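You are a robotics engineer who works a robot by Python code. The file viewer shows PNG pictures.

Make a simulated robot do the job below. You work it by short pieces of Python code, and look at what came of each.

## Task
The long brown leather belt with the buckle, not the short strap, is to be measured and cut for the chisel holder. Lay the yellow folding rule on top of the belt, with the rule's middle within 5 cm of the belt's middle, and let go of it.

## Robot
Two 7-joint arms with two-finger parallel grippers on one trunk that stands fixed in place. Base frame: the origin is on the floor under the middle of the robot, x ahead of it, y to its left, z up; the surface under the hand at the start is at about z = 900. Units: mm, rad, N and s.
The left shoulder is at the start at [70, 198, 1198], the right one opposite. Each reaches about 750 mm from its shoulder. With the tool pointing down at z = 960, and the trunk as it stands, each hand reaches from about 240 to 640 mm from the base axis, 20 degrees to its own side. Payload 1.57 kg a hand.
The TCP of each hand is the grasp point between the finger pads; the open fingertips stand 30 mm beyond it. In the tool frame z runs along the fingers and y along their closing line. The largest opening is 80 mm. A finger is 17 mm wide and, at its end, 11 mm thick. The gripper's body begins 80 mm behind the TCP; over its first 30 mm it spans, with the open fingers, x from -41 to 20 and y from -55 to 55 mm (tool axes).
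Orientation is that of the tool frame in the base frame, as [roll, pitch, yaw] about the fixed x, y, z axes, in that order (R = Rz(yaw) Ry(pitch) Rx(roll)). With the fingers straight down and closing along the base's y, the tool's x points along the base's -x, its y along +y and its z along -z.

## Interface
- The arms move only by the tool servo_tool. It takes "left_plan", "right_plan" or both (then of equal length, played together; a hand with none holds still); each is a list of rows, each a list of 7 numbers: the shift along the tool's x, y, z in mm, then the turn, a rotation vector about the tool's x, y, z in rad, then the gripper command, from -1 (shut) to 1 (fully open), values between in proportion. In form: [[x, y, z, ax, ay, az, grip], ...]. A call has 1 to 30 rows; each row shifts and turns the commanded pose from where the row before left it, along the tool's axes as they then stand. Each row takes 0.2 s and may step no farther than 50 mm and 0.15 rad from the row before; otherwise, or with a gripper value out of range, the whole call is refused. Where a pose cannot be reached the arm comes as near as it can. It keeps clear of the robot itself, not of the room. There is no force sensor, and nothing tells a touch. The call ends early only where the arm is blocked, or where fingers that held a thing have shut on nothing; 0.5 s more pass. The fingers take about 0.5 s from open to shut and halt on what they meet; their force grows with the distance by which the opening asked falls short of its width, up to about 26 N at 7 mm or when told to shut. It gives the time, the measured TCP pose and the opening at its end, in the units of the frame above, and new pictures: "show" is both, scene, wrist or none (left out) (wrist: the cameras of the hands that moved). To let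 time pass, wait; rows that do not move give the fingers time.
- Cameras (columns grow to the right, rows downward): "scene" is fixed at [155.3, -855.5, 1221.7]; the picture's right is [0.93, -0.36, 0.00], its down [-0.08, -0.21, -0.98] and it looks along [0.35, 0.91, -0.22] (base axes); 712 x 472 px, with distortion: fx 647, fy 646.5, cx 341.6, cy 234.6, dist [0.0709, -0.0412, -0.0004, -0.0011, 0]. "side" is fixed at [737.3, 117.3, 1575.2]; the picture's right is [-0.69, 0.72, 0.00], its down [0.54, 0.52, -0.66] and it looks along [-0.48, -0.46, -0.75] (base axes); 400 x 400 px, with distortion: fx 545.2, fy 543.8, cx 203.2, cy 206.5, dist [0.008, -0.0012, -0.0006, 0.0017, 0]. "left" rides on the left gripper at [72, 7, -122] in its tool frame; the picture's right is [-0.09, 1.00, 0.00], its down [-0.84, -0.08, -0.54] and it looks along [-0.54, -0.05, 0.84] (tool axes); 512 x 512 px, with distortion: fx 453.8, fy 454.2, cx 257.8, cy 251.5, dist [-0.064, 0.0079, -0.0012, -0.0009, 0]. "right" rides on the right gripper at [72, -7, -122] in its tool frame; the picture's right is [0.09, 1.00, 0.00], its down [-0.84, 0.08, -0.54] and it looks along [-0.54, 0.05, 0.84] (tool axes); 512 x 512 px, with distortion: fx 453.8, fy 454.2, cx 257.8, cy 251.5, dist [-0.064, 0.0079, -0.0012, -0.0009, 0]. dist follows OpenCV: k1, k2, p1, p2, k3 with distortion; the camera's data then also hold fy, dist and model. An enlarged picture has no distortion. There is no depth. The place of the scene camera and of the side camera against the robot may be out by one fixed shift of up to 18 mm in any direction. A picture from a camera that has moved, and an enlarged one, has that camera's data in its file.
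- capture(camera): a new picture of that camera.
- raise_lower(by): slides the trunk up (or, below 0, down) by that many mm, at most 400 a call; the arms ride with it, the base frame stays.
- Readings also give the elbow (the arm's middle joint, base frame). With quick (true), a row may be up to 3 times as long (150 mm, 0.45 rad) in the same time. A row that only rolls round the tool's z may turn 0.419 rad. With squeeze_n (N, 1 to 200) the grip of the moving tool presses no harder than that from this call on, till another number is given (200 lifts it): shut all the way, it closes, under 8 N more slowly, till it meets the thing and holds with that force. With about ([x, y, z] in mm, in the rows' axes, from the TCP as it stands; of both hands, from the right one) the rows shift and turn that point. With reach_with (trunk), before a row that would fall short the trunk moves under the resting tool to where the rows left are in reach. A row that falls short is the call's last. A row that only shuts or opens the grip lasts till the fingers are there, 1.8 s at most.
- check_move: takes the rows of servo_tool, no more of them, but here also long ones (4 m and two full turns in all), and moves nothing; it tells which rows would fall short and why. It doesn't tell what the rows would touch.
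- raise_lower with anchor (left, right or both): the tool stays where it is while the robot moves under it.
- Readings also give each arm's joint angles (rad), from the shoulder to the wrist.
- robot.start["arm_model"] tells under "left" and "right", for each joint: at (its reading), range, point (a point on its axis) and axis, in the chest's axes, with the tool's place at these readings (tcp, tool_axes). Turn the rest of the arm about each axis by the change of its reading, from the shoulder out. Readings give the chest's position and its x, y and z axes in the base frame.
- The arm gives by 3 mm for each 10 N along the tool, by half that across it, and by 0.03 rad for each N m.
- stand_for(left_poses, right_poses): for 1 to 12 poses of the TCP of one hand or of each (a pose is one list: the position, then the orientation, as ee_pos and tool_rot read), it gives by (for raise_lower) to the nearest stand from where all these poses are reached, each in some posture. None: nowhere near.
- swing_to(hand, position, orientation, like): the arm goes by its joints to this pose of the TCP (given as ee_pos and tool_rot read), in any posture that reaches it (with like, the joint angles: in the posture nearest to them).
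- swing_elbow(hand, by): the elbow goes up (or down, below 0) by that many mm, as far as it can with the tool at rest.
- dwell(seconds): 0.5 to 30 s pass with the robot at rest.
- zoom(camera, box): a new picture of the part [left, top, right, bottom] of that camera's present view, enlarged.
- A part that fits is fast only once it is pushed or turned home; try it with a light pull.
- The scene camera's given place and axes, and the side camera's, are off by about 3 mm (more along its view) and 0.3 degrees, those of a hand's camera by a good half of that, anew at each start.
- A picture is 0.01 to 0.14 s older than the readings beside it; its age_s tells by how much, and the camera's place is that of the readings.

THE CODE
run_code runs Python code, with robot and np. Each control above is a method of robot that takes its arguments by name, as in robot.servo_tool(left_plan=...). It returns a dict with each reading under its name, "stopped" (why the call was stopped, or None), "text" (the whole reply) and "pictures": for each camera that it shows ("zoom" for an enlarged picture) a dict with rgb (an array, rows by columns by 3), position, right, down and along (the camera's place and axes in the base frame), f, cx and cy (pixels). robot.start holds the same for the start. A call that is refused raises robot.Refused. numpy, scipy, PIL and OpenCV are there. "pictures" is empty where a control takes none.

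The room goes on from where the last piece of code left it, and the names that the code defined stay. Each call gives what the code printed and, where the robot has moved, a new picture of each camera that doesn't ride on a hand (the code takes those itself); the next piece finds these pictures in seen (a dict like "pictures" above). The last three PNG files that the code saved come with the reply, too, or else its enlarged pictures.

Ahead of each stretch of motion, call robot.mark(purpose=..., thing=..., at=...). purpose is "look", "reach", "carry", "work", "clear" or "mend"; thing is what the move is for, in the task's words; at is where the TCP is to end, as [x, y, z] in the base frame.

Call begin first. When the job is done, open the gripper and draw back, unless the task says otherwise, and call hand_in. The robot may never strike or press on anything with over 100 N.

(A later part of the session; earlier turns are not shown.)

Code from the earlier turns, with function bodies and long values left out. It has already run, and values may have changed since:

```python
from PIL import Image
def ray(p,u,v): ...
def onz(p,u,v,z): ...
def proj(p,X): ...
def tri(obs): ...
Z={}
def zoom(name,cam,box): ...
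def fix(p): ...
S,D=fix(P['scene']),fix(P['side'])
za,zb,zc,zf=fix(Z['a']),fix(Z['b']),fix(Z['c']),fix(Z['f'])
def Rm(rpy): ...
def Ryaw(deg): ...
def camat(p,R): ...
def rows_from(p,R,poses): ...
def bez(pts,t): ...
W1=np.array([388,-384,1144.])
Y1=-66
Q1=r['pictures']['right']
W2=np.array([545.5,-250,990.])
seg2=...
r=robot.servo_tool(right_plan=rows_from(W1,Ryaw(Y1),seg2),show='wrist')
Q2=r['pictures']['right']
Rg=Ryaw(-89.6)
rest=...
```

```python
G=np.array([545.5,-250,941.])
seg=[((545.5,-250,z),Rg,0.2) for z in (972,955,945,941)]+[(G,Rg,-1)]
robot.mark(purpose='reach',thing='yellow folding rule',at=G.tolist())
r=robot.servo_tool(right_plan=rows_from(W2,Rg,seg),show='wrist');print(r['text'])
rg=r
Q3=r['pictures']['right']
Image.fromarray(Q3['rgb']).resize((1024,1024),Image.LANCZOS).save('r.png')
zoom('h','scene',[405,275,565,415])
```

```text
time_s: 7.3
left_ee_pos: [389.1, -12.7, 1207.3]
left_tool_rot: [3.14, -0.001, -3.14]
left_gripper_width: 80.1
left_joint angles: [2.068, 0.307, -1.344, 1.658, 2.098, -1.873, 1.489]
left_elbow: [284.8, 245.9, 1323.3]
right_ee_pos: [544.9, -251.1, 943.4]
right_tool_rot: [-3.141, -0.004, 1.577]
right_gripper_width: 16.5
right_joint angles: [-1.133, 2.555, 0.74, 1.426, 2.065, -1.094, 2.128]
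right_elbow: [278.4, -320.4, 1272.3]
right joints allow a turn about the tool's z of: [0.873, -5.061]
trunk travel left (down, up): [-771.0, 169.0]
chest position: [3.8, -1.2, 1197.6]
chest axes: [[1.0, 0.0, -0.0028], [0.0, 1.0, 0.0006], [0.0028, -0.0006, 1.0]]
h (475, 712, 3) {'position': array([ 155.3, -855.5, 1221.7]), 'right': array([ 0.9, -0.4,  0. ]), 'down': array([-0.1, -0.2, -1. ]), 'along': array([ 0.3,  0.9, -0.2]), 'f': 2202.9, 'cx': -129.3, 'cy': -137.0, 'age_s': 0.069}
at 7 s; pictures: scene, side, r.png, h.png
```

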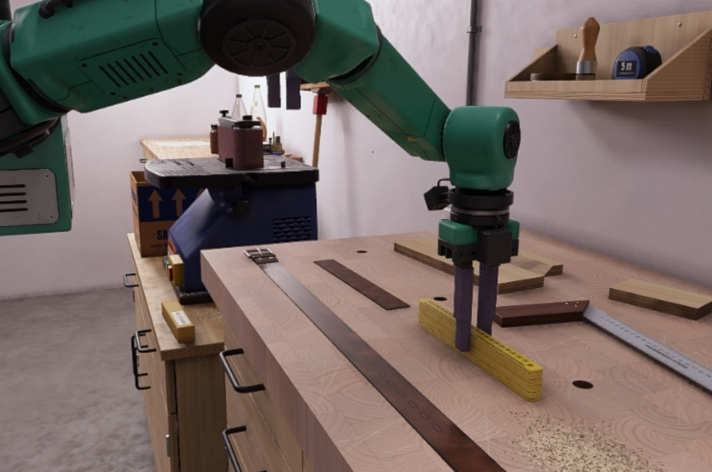

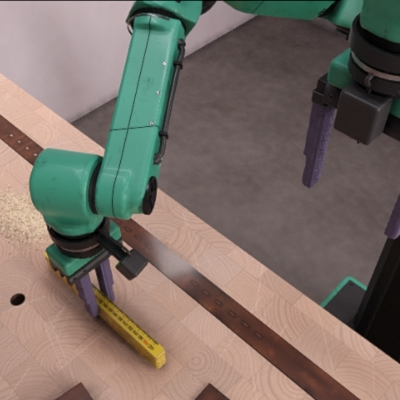

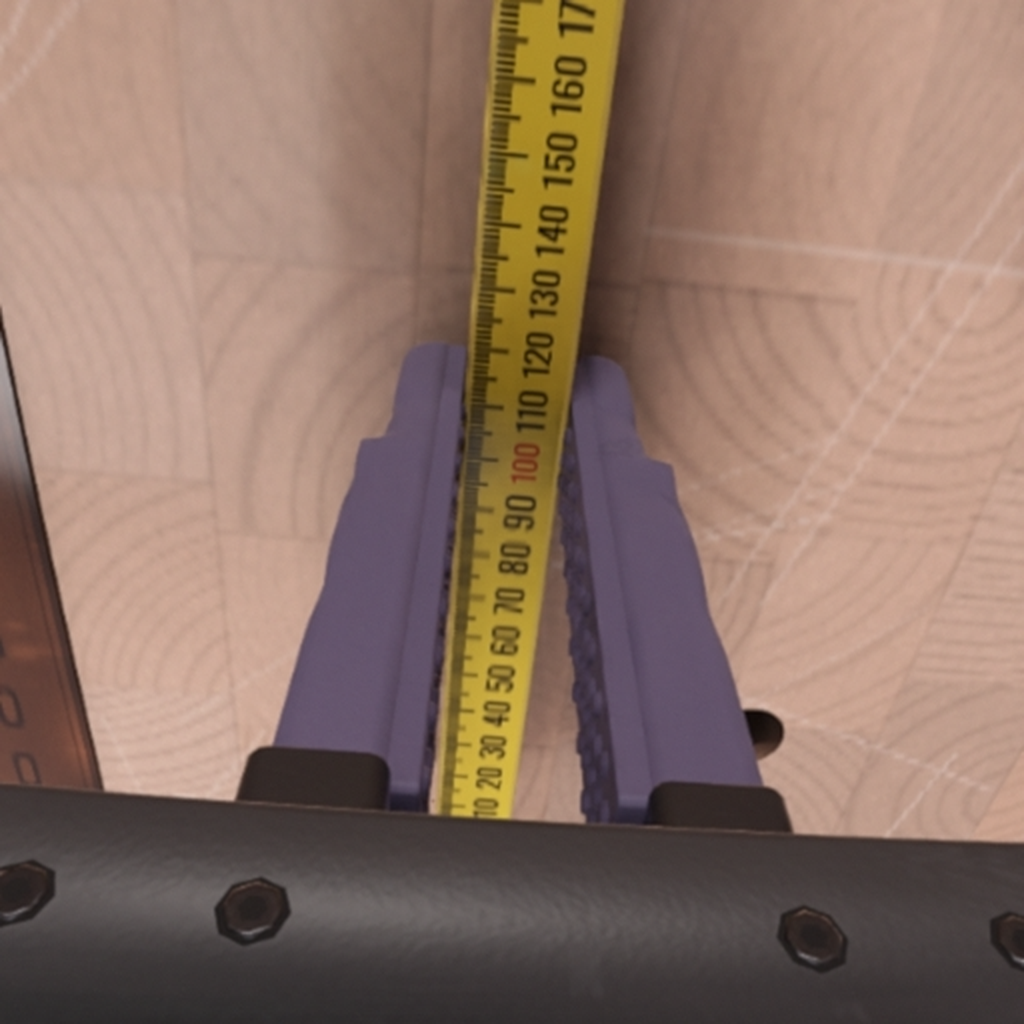

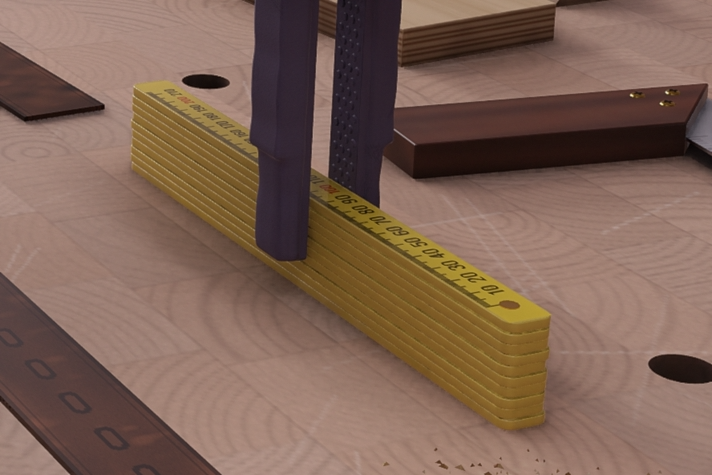

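```python
T=np.array([425.3,-224,945.5]);Rt=Ryaw(-89.9)
ctrl=[G,(545.5,-250,995),(425.3,-224,1005),(425.3,-224,956)]
ts=[0.06,0.16,0.29,0.43,0.57,0.71,0.84,0.94,1.0]
seg=[(bez(ctrl,t),Ryaw(-89.6-0.3*t),-1) for t in ts]+[((425.3,-224,z),Rt,-1) for z in (951,947.5,945.5)]
rows=rows_from(G,Rg,seg)
c=robot.check_move(right_plan=rows);print(c['text'])
if 'every row is in reach' in c['text']:
    robot.mark(purpose='carry',thing='yellow folding rule',at=T.tolist())
    r=robot.servo_tool(right_plan=rows,show='wrist');print(r['text'])
    Q4=r['pictures']['right']
    Image.fromarray(Q4['rgb']).resize((1024,1024),Image.LANCZOS).save('r.png')
    zoom('h','scene',[280,285,450,415])
    zoom('i','side',[100,170,250,320])
```

```text
every row is in reach
time_s: 9.0
left_ee_pos: [388.9, -12.9, 1207.4]
left_tool_rot: [3.14, -0.001, -3.14]
left_gripper_width: 80.1
left_joint angles: [2.066, 0.305, -1.346, 1.655, 2.098, -1.873, 1.485]
left_elbow: [284.8, 245.9, 1323.3]
right_ee_pos: [441.9, -227.0, 983.2]
right_tool_rot: [3.138, -0.004, 1.577]
right_gripper_width: 0.0
right_joint angles: [-0.723, 2.334, 0.574, 2.058, 1.96, -1.073, 2.431]
right_elbow: [207.7, -370.7, 1318.6]
right joints allow a turn about the tool's z of: [0.698, -5.411]
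trunk travel left (down, up): [-771.0, 169.0]
chest position: [1.7, -2.1, 1198.7]
chest axes: [[1.0, 0.0, -0.0022], [0.0, 1.0, 0.0009], [0.0022, -0.0009, 1.0]]
stopped in row 7 (right hand): the held thing left the tool; the commanded pose is now the measured one
h (475, 712, 3) {'position': array([ 155.3, -855.5, 1221.7]), 'right': array([ 0.9, -0.4,  0. ]), 'down': array([-0.1, -0.2, -1. ]), 'along': array([ 0.3,  0.9, -0.2]), 'f': 2376.3, 'cx': 270.2, 'cy': -185.2, 'age_s': 0.08}
i (400, 400, 3) {'position': array([ 737.3,  117.3, 1575.2]), 'right': array([-0.7,  0.7,  0. ]), 'down': array([ 0.5,  0.5, -0.7]), 'along': array([-0.5, -0.5, -0.7]), 'f': 1449.5, 'cx': 275.0, 'cy': 97.2, 'age_s': 0.074}
at 9 s; pictures: scene, side, r.png, h.png, i.png
```

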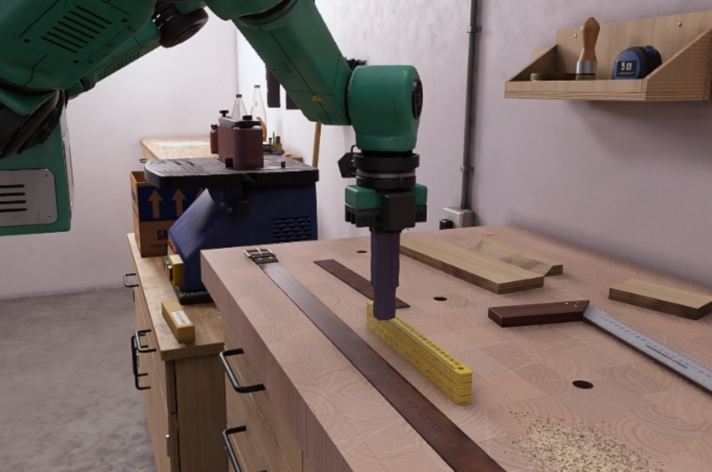

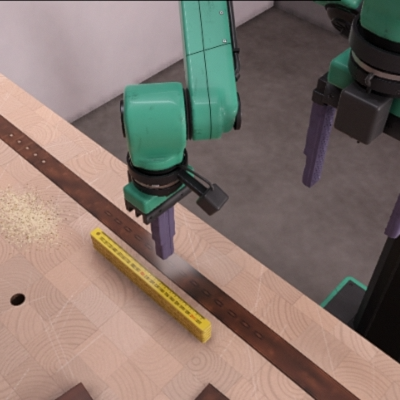

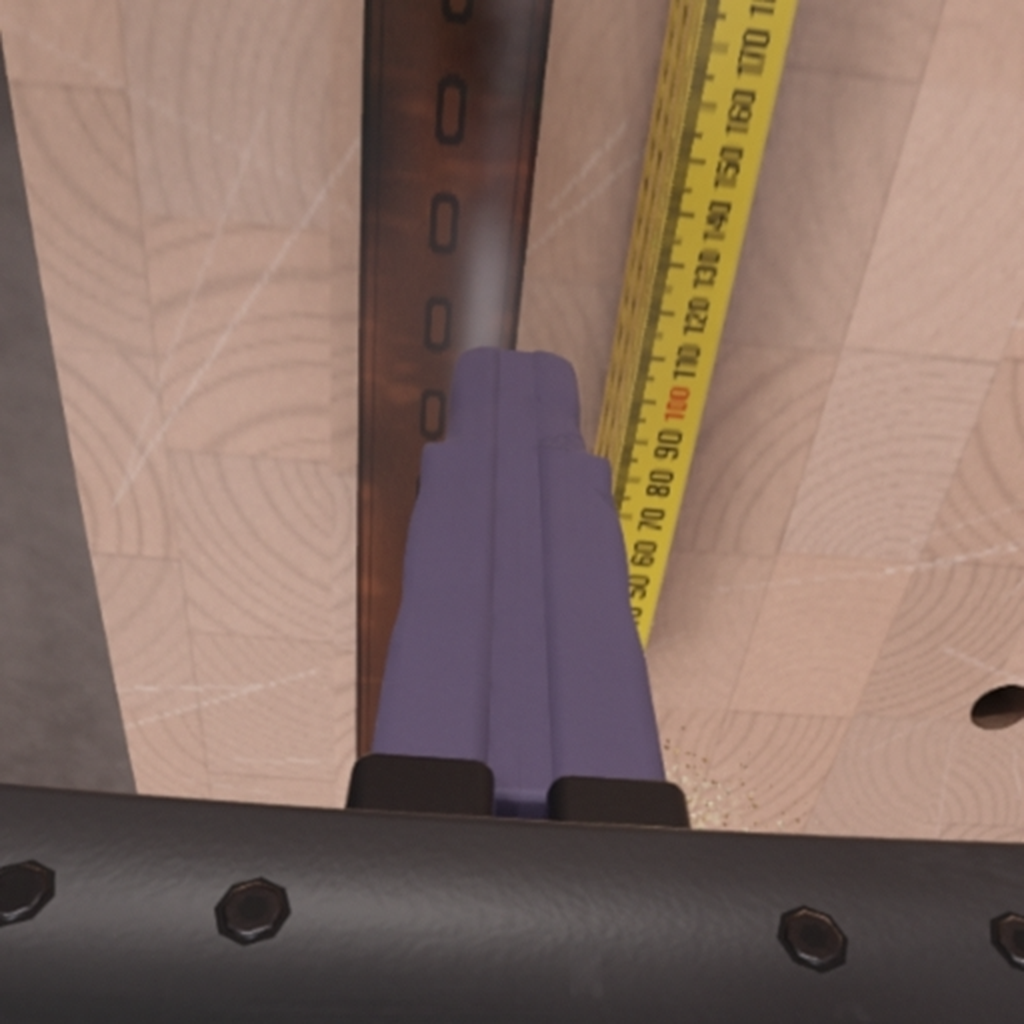

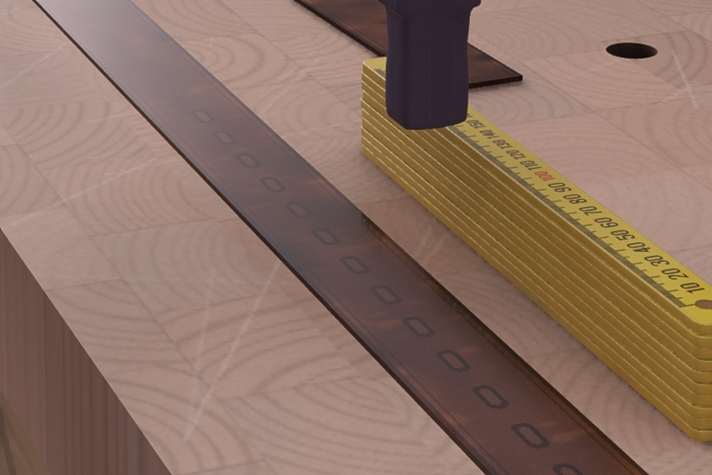

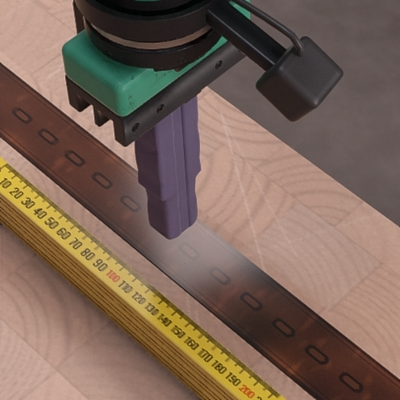

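```python
pc=np.array(r['right_ee_pos']);Rc=Rm(r['right_tool_rot'])
for u,v in [(706,2),(797,2),(631,402),(702,402),(648,650),(677,404)]:
    print(onz(Q4,u/2-.25,v/2-.25,935))
print('tip',onz(Q4,516/2,351/2,953.2))
print('belt',[onz(Q4,u/2-.25,v/2-.25,905) for u,v in [(363,2),(552,2),(358,700),(516,340),(451,110),(432,414)]])
zoom('i','side',[80,215,220,355])
zoom('h','scene',[340,290,510,415])
```

```text
[ 467.  -161.3  935. ]
[ 482.2 -159.6  935. ]
[ 466.4 -235.8  935. ]
[ 481.1 -234.3  935. ]
[ 481.9 -302.7  935. ]
[ 476.  -235.3  935. ]
tip [ 440.8 -219.3  953.2]
belt [array([ 405.9, -169.1,  905. ]), array([ 442.7, -165.6,  905. ]), array([ 406.1, -357.2,  905. ]), array([ 442.6, -236.8,  905. ]), array([ 424.3, -187.6,  905. ]), array([ 423.9, -258. ,  905. ])]
i (400, 400, 3) {'position': array([ 737.3,  117.3, 1575.2]), 'right': array([-0.7,  0.7,  0. ]), 'down': array([ 0.5,  0.5, -0.7]), 'along': array([-0.5, -0.5, -0.7]), 'f': 1552.5, 'cx': 351.6, 'cy': -24.3, 'age_s': 0.074}
h (475, 712, 3) {'position': array([ 155.3, -855.5, 1221.7]), 'right': array([ 0.9, -0.4,  0. ]), 'down': array([-0.1, -0.2, -1. ]), 'along': array([ 0.3,  0.9, -0.2]), 'f': 2467.9, 'cx': 39.0, 'cy': -210.6, 'age_s': 0.08}
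at 9 s; pictures: i.png, h.png
```

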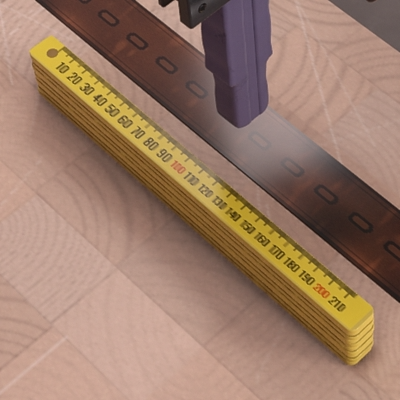

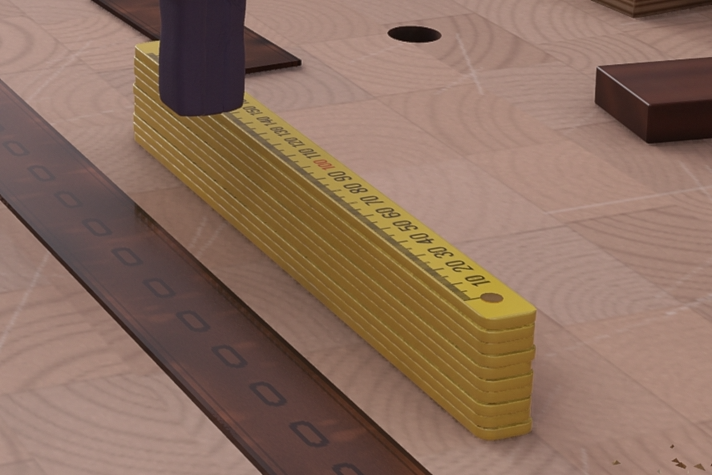

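```python
zi=fix(Z['i'])
cs=np.array([onz(zi,*q,935) for q in [(29,51),(54,34),(375,308),(351,332)]]);print(cs,cs.mean(0))
G2=np.array([475.2,round(cs.mean(0)[1]+0.5,1),936.5]);Rg2=Ryaw(-90)
print(G2)
assert abs(cs.mean(0)[0]-475)<4
y=G2[1]
seg=[((450,pc[1]+(y-pc[1])*.3,983),Rg2,-0.08),((463,pc[1]+(y-pc[1])*.6,982),Rg2,-0.08),((472,y,979),Rg2,-0.08),((475.2,y,972),Rg2,-0.08),((475.2,y,960),Rg2,-0.08),((475.2,y,948),Rg2,-0.08),((475.2,y,940),Rg2,-0.08),(G2,Rg2,-0.08),(G2,Rg2,-1),(G2,Rg2,-1)]
robot.mark(purpose='mend',thing='yellow folding rule',at=G2.tolist())
r=robot.servo_tool(right_plan=rows_from(pc,Rc,seg),show='wrist');print(r['text'])
Q5=r['pictures']['right']
Image.fromarray(Q5['rgb']).resize((1024,1024),Image.LANCZOS).save('r.png')
zoom('i','side',[80,215,220,355])
zoom('h','scene',[340,290,510,415])
```

```text
[[ 482.6 -350.   935. ]
 [ 466.5 -349.5  935. ]
 [ 468.4 -119.1  935. ]
 [ 484.6 -118.6  935. ]] [ 475.5 -234.3  935. ]
[ 475.2 -233.8  936.5]
time_s: 11.6
left_ee_pos: [389.1, -12.8, 1207.2]
left_tool_rot: [3.14, -0.001, -3.14]
left_gripper_width: 80.1
left_joint angles: [2.066, 0.305, -1.344, 1.656, 2.098, -1.873, 1.487]
left_elbow: [284.8, 245.9, 1323.3]
right_ee_pos: [477.1, -234.9, 935.6]
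right_tool_rot: [-3.136, 0.0, 1.571]
right_gripper_width: 16.2
right_joint angles: [-0.939, 2.433, 0.602, 1.854, 1.948, -0.983, 2.367]
right_elbow: [246.2, -348.0, 1295.8]
right joints allow a turn about the tool's z of: [0.698, -5.411]
trunk travel left (down, up): [-771.0, 169.0]
chest position: [3.2, -2.1, 1197.5]
chest axes: [[1.0, 0.0, -0.0028], [0.0, 1.0, 0.0008], [0.0028, -0.0008, 1.0]]
i (400, 400, 3) {'position': array([ 737.3,  117.3, 1575.2]), 'right': array([-0.7,  0.7,  0. ]), 'down': array([ 0.5,  0.5, -0.7]), 'along': array([-0.5, -0.5, -0.7]), 'f': 1552.5, 'cx': 351.6, 'cy': -24.3, 'age_s': 0.07}
h (475, 712, 3) {'position': array([ 155.3, -855.5, 1221.7]), 'right': array([ 0.9, -0.4,  0. ]), 'down': array([-0.1, -0.2, -1. ]), 'along': array([ 0.3,  0.9, -0.2]), 'f': 2467.9, 'cx': 39.0, 'cy': -210.6, 'age_s': 0.076}
at 12 s; pictures: scene, side, r.png, i.png, h.png
```

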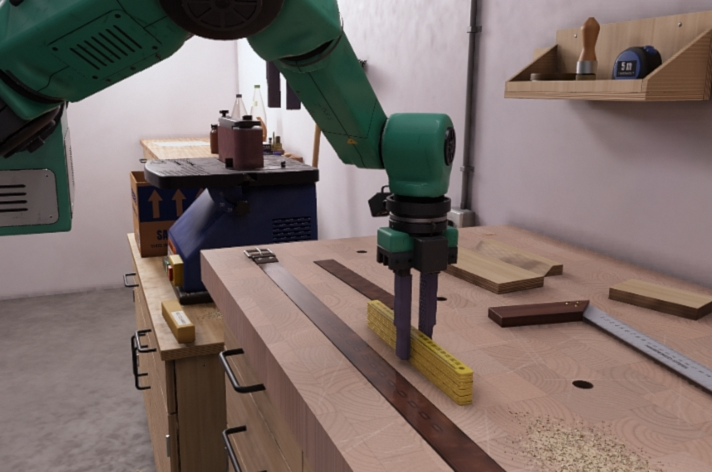

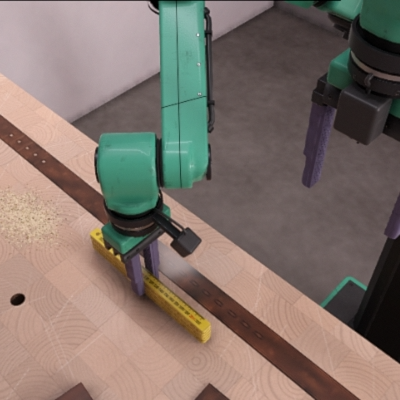

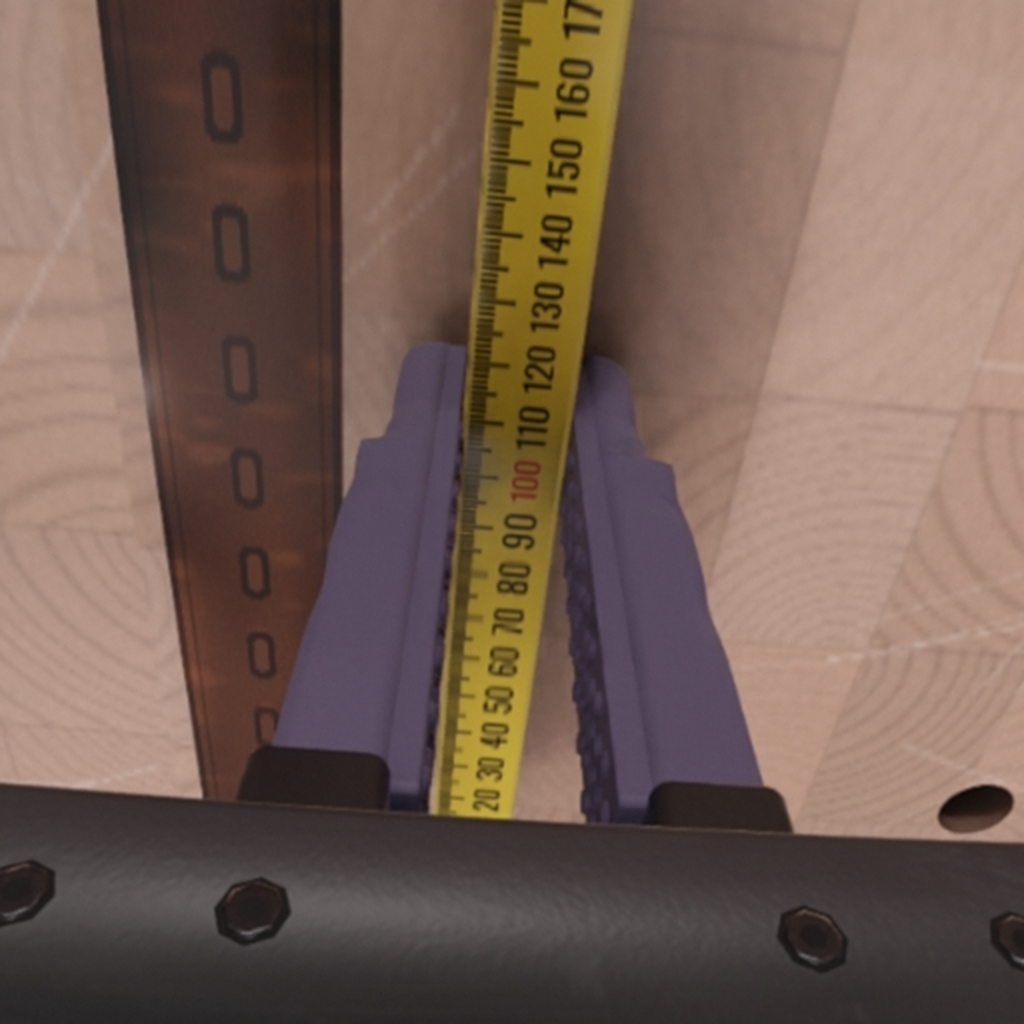

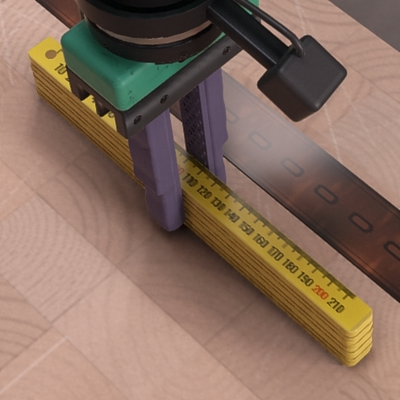

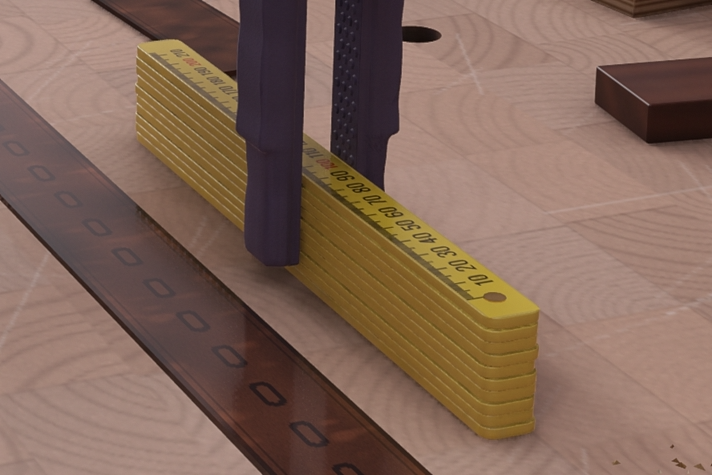

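```python
print('belt',[onz(Q5,u/2-.25,v/2-.25,905) for u,v in [(222,97),(240,370),(261,655)]],'rule',onz(Q5,515/2,480/2,935))
T=np.array([424.3,-224,939.]);Rt=Ryaw(-89.9)
ctrl=[G2,(475.2,G2[1],966),(424.3,-224,963),(424.3,-224,946)]
ts=[0.06,0.16,0.29,0.43,0.57,0.71,0.86,1.0]
seg=[(bez(ctrl,t),Ryaw(-90+0.1*t),-1) for t in ts]+[((424.3,-224,z),Rt,-1) for z in (942,939)]
robot.mark(purpose='carry',thing='yellow folding rule',at=T.tolist())
r=robot.servo_tool(right_plan=rows_from(G2,Rg2,seg),show='wrist');print(r['text'])
Q6=r['pictures']['right']
Image.fromarray(Q6['rgb']).resize((1024,1024),Image.LANCZOS).save('r.png')
zoom('i','side',[100,190,240,330])
zoom('h','scene',[295,295,465,415])
```

```text
belt [array([ 425.2, -189. ,  905. ]), array([ 425., -236.,  905.]), array([ 424.4, -306. ,  905. ])] rule [ 475.9 -236.6  935. ]
time_s: 14.1
left_ee_pos: [389.2, -13.0, 1207.2]
left_tool_rot: [3.14, -0.001, -3.14]
left_gripper_width: 80.1
left_joint angles: [2.066, 0.305, -1.346, 1.656, 2.098, -1.873, 1.487]
left_elbow: [284.8, 245.9, 1323.3]
right_ee_pos: [423.6, -225.7, 938.9]
right_tool_rot: [-3.136, 0.0, 1.571]
right_gripper_width: 16.2
right_joint angles: [-0.778, 2.344, 0.492, 2.135, 1.845, -0.948, 2.524]
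right_elbow: [217.9, -367.0, 1311.9]
right joints allow a turn about the tool's z of: [0.524, -5.585]
trunk travel left (down, up): [-771.0, 169.0]
chest position: [3.2, -2.2, 1197.5]
chest axes: [[1.0, 0.0, -0.0027], [0.0, 1.0, 0.0009], [0.0027, -0.0009, 1.0]]
i (400, 400, 3) {'position': array([ 737.3,  117.3, 1575.2]), 'right': array([-0.7,  0.7,  0. ]), 'down': array([ 0.5,  0.5, -0.7]), 'along': array([-0.5, -0.5, -0.7]), 'f': 1552.5, 'cx': 294.6, 'cy': 47.1, 'age_s': 0.045}
h (475, 712, 3) {'position': array([ 155.3, -855.5, 1221.7]), 'right': array([ 0.9, -0.4,  0. ]), 'down': array([-0.1, -0.2, -1. ]), 'along': array([ 0.3,  0.9, -0.2]), 'f': 2574.0, 'cx': 203.6, 'cy': -240.1, 'age_s': 0.051}
at 14 s; pictures: scene, side, r.png, i.png, h.png
```

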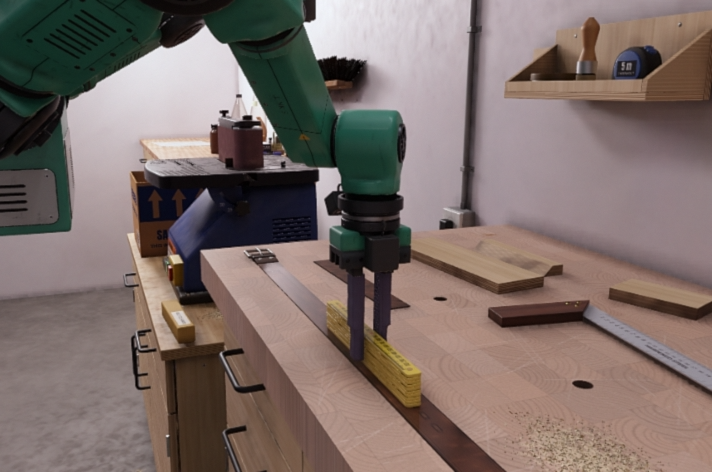

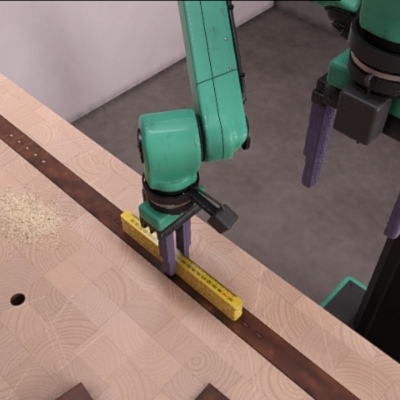

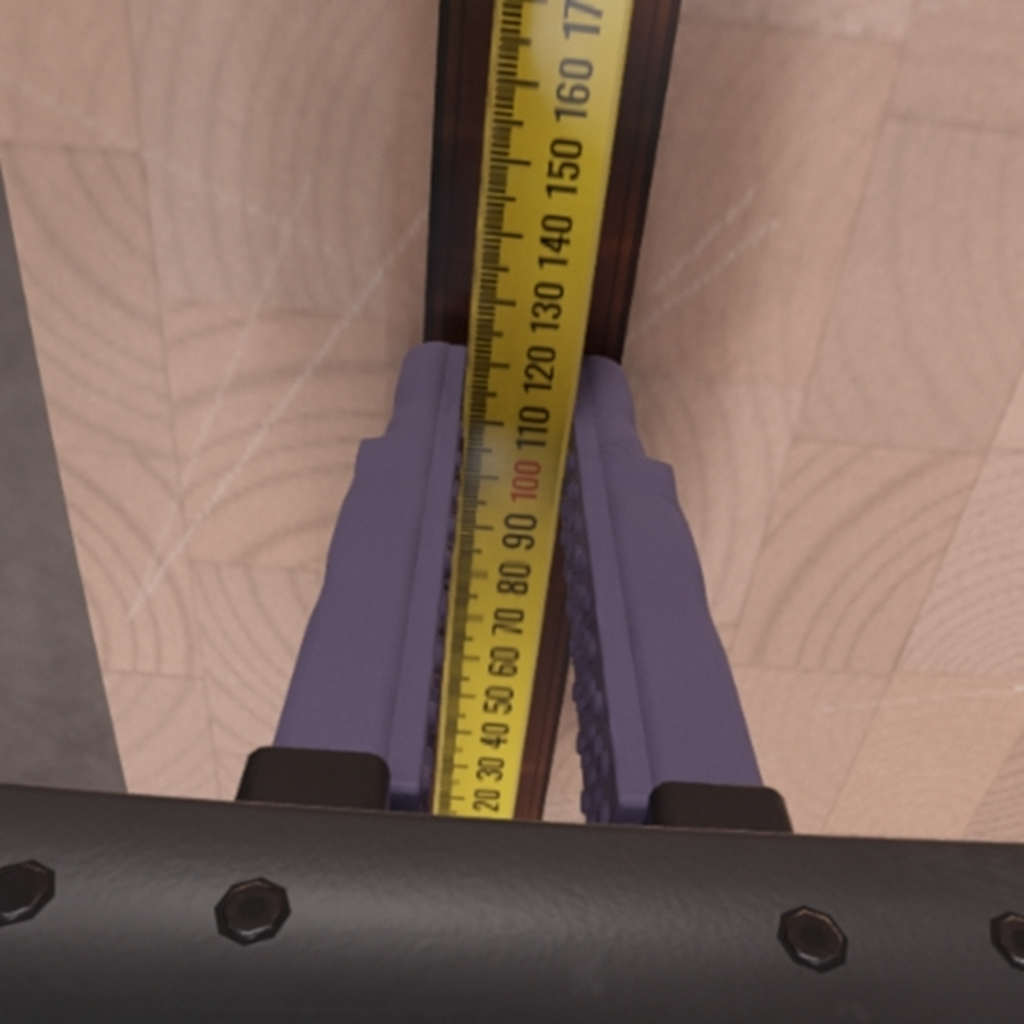

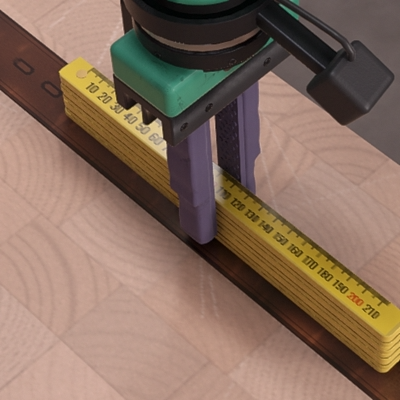

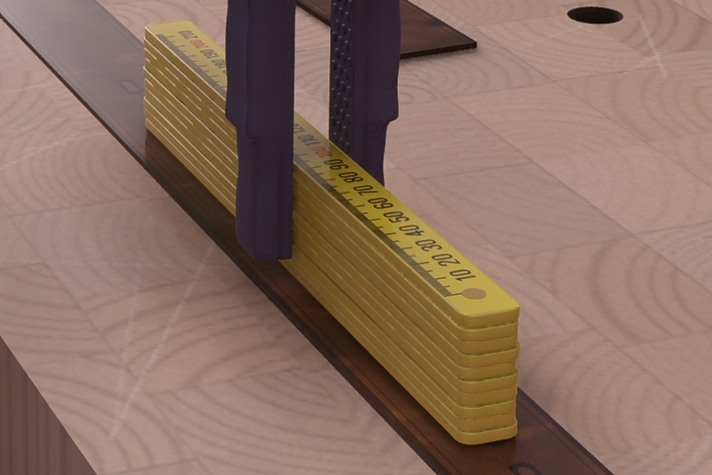

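```python
robot.mark(purpose='clear',thing='yellow folding rule',at=[424.3,-224,1070])
seg=[(T,Rt,0.2)]+[((424.3,-224,z),Rt,1) for z in (950,972,1004,1036,1058,1070)]
r=robot.servo_tool(right_plan=rows_from(T,Rt,seg),show='wrist');print(r['text'])
Q7=r['pictures']['right']
Image.fromarray(Q7['rgb']).resize((1024,1024),Image.LANCZOS).save('r.png')
zoom('i','side',[105,190,255,340])
zoom('h','scene',[295,295,465,415])
```

```text
time_s: 16.4
left_ee_pos: [389.2, -12.9, 1207.2]
left_tool_rot: [3.14, -0.001, -3.14]
left_gripper_width: 80.1
left_joint angles: [2.066, 0.305, -1.346, 1.656, 2.098, -1.873, 1.487]
left_elbow: [284.8, 245.9, 1323.3]
right_ee_pos: [423.0, -221.9, 1070.4]
right_tool_rot: [-3.137, -0.002, 1.573]
right_gripper_width: 80.1
right_joint angles: [-0.492, 2.297, 0.646, 2.086, 2.14, -1.293, 2.409]
right_elbow: [173.7, -370.9, 1345.2]
right joints allow a turn about the tool's z of: [0.698, -5.411]
trunk travel left (down, up): [-771.0, 169.0]
chest position: [2.9, -2.1, 1197.5]
chest axes: [[1.0, 0.0, -0.0025], [0.0, 1.0, 0.0008], [0.0025, -0.0008, 1.0]]
i (400, 400, 3) {'position': array([ 737.3,  117.3, 1575.2]), 'right': array([-0.7,  0.7,  0. ]), 'down': array([ 0.5,  0.5, -0.7]), 'along': array([-0.5, -0.5, -0.7]), 'f': 1449.5, 'cx': 261.8, 'cy': 43.9, 'age_s': 0.089}
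h (475, 712, 3) {'position': array([ 155.3, -855.5, 1221.7]), 'right': array([ 0.9, -0.4,  0. ]), 'down': array([-0.1, -0.2, -1. ]), 'along': array([ 0.3,  0.9, -0.2]), 'f': 2574.0, 'cx': 203.6, 'cy': -240.1, 'age_s': 0.095}
at 16 s; pictures: scene, side, r.png, i.png, h.png
```

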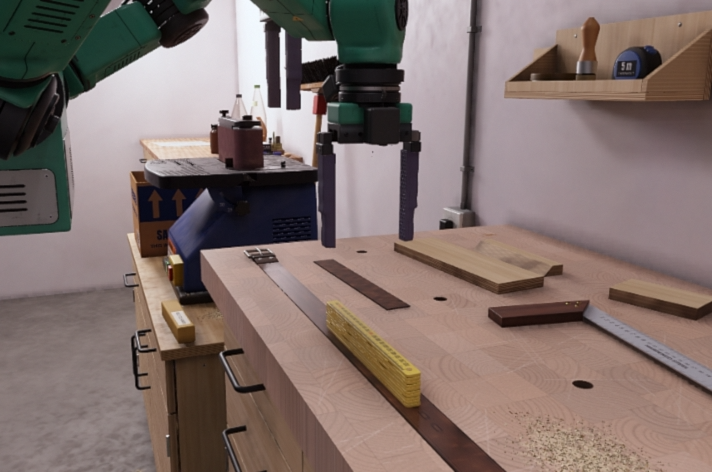

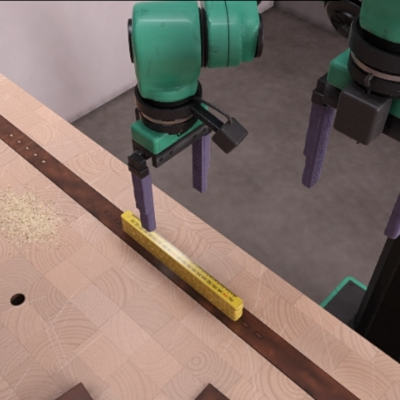

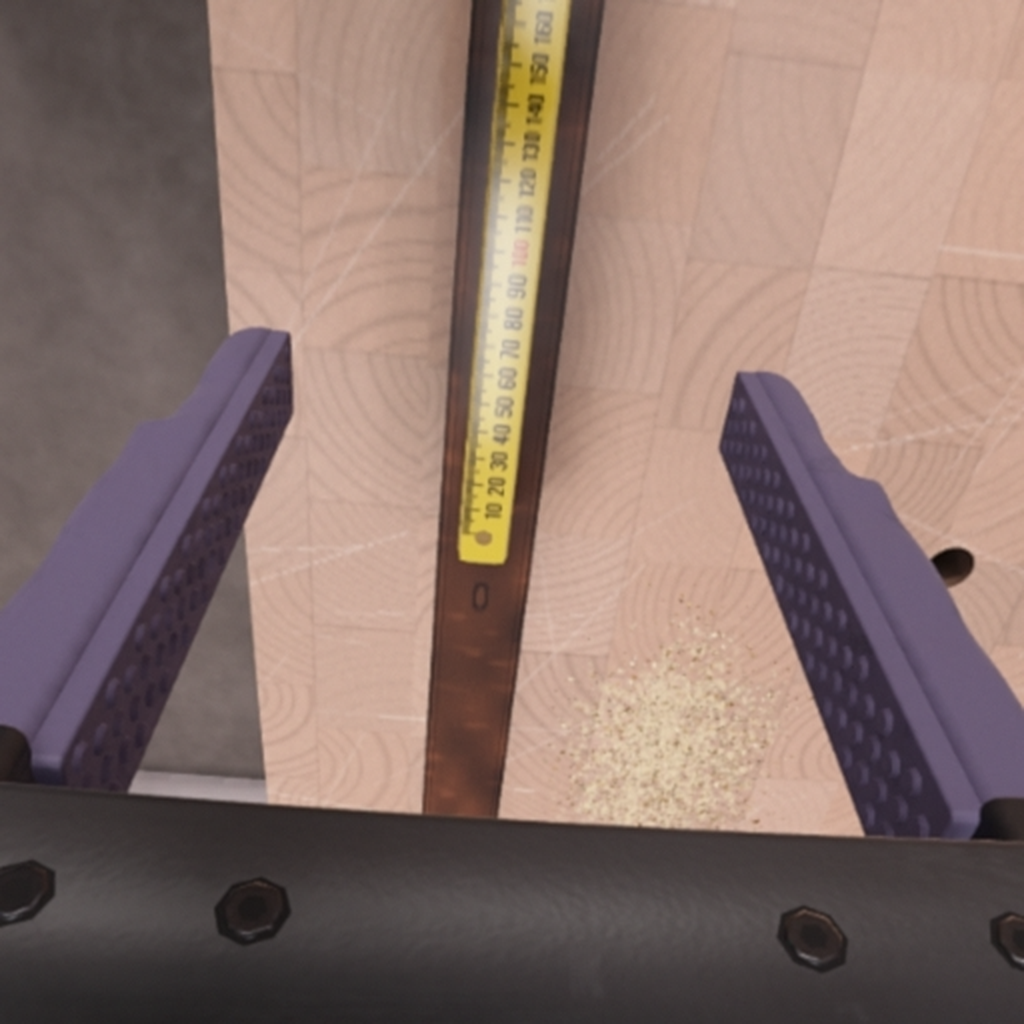

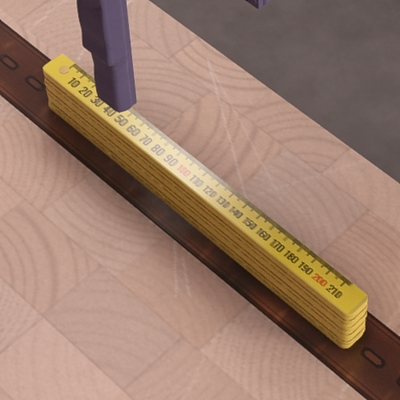

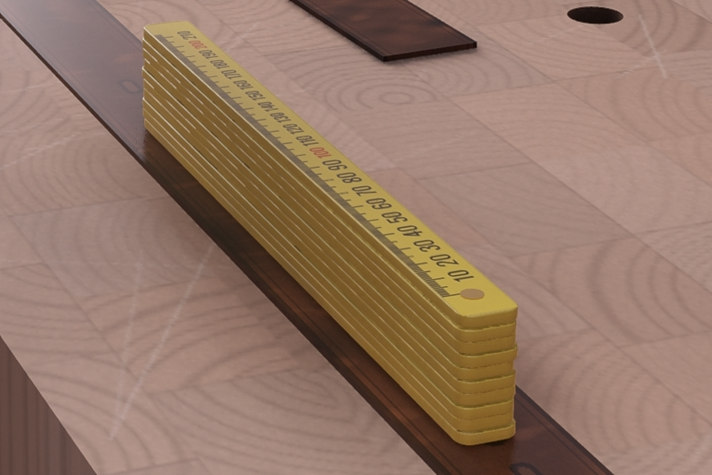

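```python
zi=fix(Z['i'])
cs=np.array([onz(zi,*q,938.5) for q in [(42,68),(64,53),(369,296),(348,316)]]);print(cs.mean(0),'belt middle',(424.5,(308-747)/2))
```

```text
[ 424.  -224.7  938.5] belt middle (424.5, -219.5)
at 16 s; pictures: none, as the robot has not moved
```

Request:
hand_in()

```text
Handed in.
```

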